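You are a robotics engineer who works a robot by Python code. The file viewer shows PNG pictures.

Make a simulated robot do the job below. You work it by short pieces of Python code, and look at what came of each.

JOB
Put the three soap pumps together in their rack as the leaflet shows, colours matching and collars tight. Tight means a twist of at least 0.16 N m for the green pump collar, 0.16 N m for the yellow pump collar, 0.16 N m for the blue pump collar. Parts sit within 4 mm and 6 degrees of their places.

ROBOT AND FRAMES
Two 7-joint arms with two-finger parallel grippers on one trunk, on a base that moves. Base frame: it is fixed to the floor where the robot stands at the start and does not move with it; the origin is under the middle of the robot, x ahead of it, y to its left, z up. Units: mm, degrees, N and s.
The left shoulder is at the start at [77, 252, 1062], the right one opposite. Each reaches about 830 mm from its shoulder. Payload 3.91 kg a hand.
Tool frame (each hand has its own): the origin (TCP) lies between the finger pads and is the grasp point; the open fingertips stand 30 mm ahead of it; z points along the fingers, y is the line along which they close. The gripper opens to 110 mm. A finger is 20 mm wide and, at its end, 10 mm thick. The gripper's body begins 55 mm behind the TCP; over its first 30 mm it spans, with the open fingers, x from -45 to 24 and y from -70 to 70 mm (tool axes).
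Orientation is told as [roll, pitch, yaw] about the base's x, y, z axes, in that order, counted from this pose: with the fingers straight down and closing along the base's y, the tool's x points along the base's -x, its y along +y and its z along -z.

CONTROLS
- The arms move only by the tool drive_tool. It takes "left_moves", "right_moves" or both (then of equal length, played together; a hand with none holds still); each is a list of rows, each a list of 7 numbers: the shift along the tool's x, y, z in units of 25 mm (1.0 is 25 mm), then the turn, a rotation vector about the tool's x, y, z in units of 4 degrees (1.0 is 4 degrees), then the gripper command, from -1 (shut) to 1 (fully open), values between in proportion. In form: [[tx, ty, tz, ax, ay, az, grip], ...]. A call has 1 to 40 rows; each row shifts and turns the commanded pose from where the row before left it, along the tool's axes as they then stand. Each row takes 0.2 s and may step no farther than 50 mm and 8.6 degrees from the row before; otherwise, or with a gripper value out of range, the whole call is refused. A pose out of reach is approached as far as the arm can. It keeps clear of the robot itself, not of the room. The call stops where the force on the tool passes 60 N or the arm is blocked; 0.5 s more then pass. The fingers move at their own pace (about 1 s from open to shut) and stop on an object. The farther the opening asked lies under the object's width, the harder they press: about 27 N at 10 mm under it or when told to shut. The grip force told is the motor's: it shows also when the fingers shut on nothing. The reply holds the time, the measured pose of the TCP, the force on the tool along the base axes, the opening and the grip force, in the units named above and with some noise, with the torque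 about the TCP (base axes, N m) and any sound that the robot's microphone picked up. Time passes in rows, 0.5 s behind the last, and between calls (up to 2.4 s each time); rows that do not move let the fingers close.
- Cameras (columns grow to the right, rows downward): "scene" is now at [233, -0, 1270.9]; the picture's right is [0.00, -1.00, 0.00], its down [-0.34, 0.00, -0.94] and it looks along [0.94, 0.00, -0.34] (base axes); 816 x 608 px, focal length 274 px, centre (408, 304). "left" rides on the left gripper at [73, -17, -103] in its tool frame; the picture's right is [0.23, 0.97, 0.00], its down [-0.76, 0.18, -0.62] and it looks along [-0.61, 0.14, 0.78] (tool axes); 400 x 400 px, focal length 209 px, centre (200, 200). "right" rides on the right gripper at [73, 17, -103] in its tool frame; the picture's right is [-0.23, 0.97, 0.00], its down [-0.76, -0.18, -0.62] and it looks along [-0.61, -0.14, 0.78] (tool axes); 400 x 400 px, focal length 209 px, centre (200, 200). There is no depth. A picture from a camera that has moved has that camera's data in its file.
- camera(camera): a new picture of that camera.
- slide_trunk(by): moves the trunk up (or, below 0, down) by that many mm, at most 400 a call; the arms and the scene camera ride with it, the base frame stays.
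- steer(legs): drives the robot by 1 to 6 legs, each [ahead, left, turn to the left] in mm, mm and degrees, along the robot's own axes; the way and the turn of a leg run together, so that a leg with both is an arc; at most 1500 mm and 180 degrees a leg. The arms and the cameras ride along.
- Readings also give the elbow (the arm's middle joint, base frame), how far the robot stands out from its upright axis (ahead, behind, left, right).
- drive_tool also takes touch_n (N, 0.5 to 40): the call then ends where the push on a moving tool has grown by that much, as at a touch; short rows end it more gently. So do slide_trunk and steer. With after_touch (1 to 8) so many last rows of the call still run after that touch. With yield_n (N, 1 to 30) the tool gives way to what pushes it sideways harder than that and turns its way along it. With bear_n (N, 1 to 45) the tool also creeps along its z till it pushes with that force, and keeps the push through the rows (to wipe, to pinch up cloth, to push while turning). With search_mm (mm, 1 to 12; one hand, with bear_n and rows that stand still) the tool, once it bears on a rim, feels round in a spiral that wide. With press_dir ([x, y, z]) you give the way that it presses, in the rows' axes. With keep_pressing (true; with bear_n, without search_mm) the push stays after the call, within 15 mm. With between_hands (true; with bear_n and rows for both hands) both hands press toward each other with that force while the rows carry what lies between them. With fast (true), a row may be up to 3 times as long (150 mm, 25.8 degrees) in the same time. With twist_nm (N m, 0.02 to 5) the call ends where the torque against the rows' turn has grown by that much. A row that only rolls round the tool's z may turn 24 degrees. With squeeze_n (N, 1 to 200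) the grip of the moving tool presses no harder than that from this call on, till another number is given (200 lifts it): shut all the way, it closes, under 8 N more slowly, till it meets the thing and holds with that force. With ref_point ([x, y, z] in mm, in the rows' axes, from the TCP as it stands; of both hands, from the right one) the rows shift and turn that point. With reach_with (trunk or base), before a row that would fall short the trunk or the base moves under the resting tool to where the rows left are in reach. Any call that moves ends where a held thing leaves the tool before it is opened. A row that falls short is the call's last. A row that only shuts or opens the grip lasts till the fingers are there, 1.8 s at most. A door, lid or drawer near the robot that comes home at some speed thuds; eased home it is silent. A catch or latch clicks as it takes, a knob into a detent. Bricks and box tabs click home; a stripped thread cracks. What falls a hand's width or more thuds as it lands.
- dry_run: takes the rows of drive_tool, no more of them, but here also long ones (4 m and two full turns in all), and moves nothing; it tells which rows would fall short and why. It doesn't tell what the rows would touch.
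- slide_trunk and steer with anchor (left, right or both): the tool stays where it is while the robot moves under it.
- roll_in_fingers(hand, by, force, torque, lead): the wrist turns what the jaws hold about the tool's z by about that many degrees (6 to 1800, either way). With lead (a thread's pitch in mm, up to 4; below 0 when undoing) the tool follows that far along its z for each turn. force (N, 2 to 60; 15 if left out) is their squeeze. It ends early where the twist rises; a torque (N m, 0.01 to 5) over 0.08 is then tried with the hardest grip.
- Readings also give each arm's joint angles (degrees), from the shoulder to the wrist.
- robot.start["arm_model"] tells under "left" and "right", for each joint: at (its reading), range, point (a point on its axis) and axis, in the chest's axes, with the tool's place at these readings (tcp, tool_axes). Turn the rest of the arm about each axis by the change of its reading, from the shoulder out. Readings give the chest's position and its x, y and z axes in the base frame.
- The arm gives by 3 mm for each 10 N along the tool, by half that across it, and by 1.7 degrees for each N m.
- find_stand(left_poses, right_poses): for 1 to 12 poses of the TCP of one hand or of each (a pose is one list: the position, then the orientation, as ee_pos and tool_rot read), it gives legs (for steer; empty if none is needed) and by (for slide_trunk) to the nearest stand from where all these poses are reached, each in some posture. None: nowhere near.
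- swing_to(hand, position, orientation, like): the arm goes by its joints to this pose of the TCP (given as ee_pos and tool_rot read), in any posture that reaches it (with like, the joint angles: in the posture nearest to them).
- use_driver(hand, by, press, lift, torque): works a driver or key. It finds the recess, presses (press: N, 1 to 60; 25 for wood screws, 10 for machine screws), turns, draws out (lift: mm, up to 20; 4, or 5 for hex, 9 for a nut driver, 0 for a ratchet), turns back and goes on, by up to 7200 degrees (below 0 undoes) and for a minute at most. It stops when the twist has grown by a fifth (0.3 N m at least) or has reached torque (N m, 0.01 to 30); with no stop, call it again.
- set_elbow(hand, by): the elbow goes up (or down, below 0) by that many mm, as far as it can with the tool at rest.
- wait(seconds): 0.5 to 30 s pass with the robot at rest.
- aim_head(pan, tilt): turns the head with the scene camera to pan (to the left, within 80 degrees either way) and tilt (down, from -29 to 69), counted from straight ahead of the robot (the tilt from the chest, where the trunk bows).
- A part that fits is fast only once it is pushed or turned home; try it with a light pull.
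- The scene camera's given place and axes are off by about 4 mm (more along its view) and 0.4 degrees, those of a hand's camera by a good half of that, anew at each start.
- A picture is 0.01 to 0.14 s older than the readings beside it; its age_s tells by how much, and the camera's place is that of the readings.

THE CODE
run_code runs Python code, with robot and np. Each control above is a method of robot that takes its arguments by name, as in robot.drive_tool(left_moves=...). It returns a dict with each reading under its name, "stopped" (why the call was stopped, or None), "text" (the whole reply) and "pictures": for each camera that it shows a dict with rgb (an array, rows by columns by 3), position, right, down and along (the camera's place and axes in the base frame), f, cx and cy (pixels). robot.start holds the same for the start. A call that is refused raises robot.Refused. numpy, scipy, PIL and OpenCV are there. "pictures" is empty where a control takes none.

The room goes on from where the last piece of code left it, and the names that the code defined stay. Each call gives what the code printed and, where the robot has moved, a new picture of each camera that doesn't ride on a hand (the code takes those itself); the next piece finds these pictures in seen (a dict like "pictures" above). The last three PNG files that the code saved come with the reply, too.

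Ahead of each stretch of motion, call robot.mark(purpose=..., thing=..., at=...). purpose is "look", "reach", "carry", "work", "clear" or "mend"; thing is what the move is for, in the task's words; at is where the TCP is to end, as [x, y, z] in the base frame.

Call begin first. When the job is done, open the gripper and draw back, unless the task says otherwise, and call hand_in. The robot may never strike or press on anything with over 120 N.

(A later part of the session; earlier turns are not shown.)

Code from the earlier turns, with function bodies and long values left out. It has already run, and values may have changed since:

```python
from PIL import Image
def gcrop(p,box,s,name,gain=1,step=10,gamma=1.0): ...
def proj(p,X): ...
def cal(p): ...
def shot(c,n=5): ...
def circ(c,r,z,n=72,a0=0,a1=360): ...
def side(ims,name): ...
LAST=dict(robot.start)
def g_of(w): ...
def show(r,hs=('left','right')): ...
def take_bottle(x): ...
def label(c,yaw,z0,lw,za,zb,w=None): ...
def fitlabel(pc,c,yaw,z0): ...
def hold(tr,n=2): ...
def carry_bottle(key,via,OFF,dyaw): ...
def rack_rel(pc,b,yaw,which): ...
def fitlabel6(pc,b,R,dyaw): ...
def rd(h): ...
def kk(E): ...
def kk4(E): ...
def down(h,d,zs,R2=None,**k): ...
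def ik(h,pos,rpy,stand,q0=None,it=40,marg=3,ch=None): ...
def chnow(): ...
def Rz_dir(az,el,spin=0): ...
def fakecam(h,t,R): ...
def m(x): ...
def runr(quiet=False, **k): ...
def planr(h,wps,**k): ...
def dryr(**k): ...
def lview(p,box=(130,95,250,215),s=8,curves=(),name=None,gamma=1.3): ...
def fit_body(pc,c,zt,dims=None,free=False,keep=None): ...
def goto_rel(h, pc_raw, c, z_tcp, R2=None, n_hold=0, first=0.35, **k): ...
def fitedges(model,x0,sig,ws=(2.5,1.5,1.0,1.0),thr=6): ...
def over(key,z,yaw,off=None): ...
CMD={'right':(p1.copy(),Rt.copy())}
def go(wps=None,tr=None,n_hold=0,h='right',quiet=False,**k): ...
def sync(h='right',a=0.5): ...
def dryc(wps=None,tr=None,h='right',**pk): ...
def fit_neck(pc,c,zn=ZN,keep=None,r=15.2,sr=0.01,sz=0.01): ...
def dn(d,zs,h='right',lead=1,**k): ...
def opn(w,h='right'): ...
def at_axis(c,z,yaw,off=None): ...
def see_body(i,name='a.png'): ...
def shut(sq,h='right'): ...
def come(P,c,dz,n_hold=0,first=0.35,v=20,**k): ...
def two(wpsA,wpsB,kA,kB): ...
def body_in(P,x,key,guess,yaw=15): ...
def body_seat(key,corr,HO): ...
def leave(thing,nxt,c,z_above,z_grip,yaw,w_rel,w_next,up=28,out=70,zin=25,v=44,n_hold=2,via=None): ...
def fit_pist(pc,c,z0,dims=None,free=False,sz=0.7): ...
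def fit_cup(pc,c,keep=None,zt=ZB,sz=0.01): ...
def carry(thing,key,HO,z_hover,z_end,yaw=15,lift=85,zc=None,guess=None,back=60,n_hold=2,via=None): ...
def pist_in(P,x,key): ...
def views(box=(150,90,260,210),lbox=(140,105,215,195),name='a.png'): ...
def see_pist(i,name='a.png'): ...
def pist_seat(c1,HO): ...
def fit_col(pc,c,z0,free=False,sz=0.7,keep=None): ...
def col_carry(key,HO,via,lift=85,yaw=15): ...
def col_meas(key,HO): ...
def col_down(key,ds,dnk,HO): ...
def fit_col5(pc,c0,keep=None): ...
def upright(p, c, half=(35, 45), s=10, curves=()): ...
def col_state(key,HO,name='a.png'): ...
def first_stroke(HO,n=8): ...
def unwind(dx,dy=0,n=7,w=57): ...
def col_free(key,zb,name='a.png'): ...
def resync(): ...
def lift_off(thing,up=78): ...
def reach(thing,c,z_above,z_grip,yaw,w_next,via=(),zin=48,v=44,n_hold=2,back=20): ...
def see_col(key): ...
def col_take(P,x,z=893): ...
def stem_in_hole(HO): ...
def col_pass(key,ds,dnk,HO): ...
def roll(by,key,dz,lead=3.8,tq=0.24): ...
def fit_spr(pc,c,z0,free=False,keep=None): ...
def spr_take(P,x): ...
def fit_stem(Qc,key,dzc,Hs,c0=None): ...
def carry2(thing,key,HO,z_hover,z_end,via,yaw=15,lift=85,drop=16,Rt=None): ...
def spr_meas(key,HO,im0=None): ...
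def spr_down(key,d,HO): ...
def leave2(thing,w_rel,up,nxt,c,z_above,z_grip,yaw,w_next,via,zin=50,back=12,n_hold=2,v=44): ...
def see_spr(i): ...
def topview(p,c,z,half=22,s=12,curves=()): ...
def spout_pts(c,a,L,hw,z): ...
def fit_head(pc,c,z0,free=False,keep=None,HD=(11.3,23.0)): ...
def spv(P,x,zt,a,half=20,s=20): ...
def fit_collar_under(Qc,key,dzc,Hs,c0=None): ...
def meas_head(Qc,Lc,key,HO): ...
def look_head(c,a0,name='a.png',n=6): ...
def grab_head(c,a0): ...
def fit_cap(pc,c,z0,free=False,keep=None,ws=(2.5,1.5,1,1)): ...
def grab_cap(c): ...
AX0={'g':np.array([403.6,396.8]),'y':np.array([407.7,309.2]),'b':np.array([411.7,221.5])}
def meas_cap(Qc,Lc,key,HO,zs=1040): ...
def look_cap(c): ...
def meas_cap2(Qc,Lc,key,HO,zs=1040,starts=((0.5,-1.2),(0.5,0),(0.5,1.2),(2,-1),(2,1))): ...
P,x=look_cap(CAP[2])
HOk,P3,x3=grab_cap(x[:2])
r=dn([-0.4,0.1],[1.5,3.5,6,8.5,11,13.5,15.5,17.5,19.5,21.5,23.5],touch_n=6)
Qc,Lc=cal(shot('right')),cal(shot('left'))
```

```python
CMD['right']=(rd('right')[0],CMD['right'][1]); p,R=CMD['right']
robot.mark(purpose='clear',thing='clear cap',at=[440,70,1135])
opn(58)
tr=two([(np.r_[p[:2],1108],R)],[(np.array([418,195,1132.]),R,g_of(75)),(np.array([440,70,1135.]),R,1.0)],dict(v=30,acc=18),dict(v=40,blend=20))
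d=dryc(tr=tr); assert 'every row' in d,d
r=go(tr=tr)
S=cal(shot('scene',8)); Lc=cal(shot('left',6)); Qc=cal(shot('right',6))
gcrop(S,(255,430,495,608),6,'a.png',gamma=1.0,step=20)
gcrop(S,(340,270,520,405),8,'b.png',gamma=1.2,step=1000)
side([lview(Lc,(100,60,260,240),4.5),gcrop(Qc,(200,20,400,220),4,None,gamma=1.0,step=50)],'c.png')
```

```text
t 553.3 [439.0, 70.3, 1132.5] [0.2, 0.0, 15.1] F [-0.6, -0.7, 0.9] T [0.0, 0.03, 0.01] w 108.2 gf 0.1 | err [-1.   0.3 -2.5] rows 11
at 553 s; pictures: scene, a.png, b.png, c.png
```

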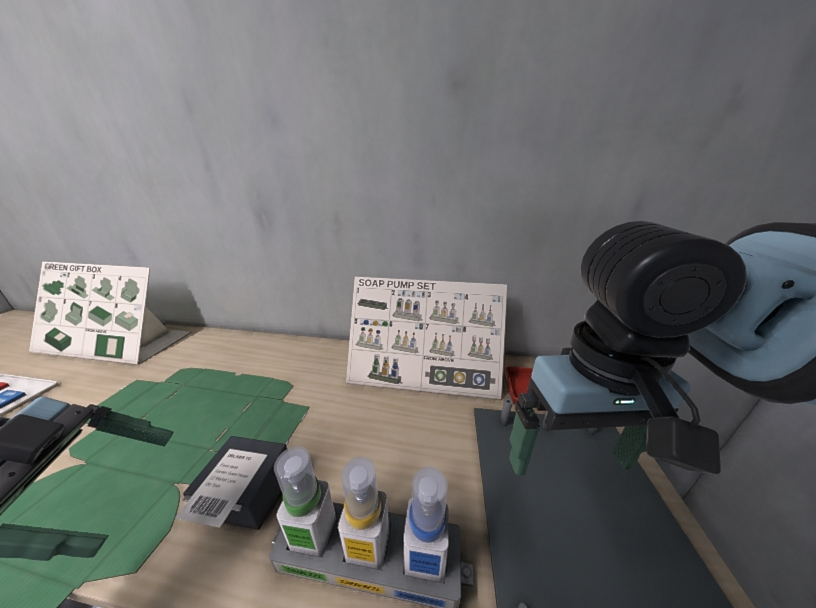

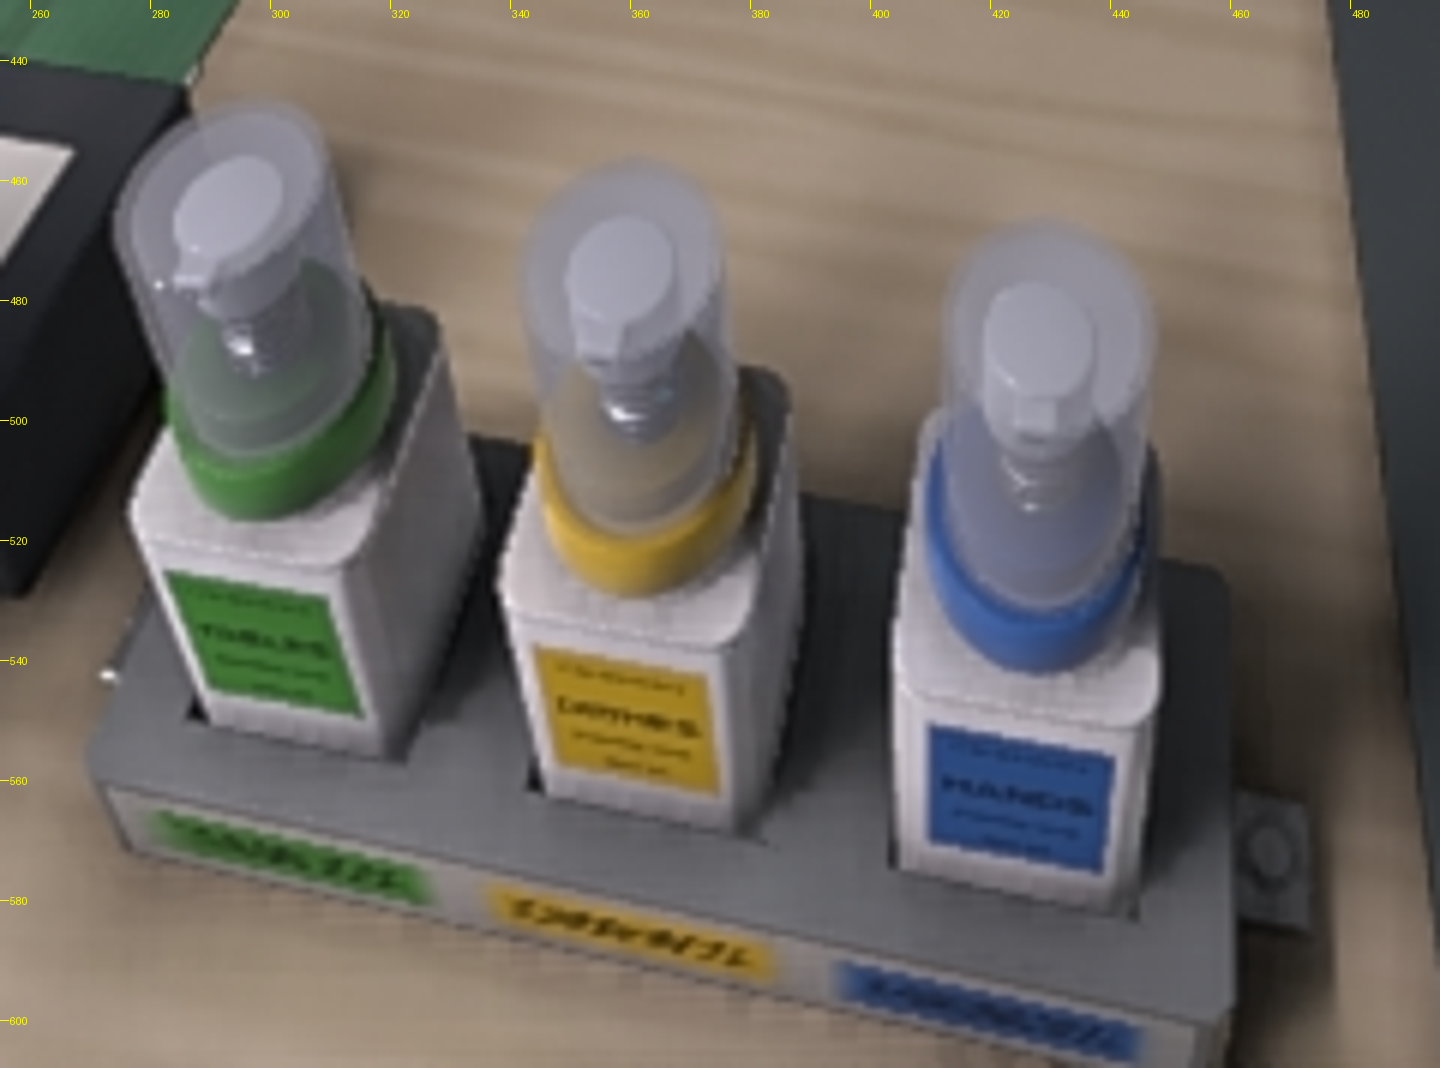

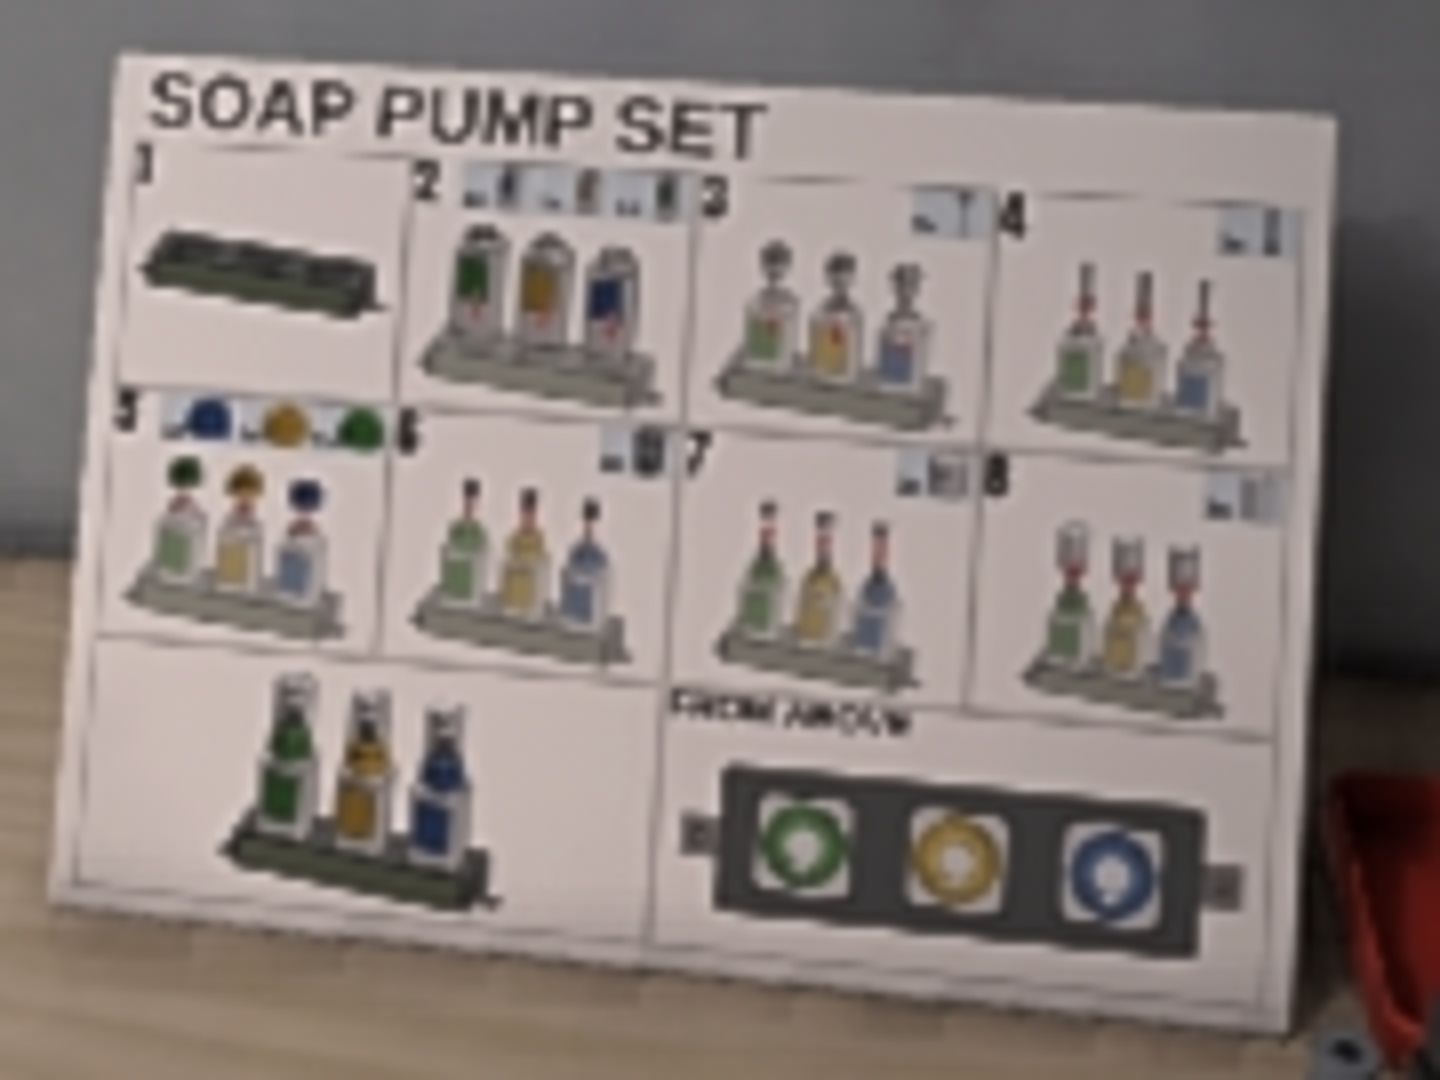

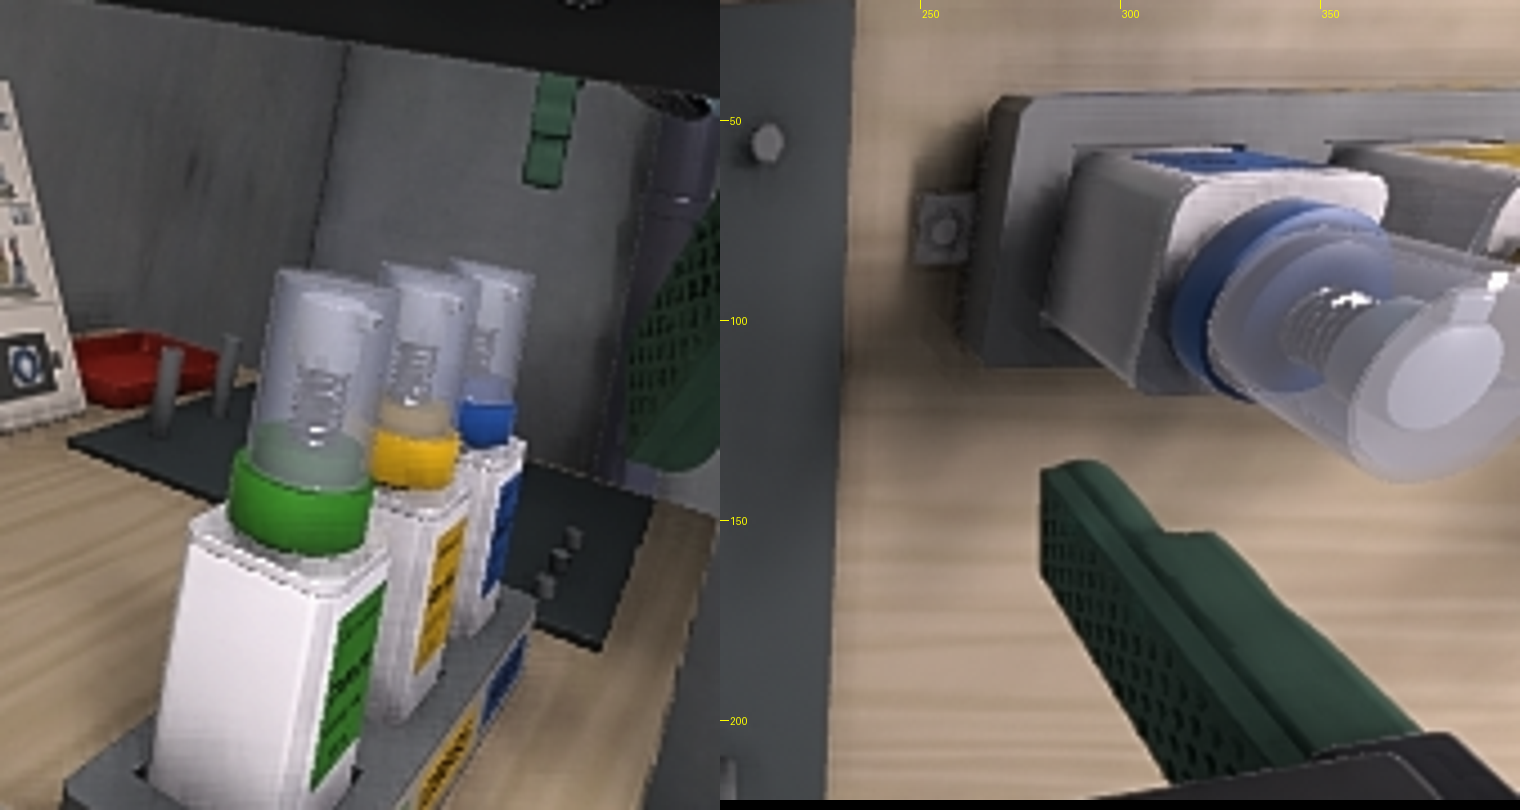

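```python
ims=[]
for k in 'gyb':
    c=AX0[k]
    m=lambda x:[(S,proj(S,circ(x[:2],11.3,1051.0,a0=-140,a1=140)),lambda E:np.ones(len(E),bool))]
    xx,Es,e=fitedges(m,c,[4,4],ws=(3,2,1.5,1),thr=3); print(k,xx,round(e,2))
    im=spv(S,xx,1050.3,182.7,half=24,s=10); a=np.array(im).astype(float); ims.append(Image.fromarray(np.clip((a-110)*3,0,255).astype(np.uint8)))
side(ims,'a.png')
show(LAST)
```

```text
g [404.8  397.03] 0.19
y [409.1  309.25] 0.18
b [413.04 221.94] 0.31
L t 553.3 [326.4, 565.8, 1089.4] [0.1, -50.2, -66.0] F [-0.4, 0.9, -1.1] T [0.04, 0.0, 0.0] w 107.7 gf 0.1 q [101.2, 100.2, -76.9, 125.3, 135.5, -62.0, -61.0]
R t 553.3 [439.0, 70.3, 1132.5] [0.2, 0.0, 15.1] F [-0.6, -0.7, 0.9] T [0.0, 0.03, 0.01] w 108.2 gf 0.1 q [122.1, 43.5, -76.5, 123.1, 108.7, -102.9, 77.7]
   >> None ["right joints allow a turn about the tool's z of: [100.0, -250.0]"]
at 553 s; pictures: a.png
```

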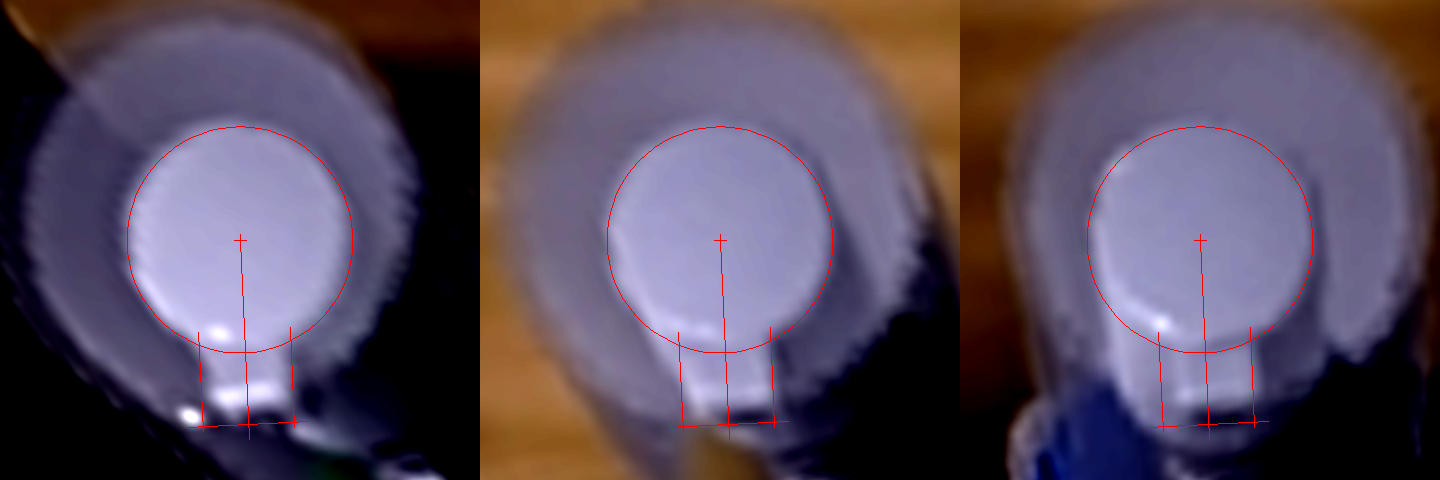

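Request:
hand_in()

```text
Handed in.
```

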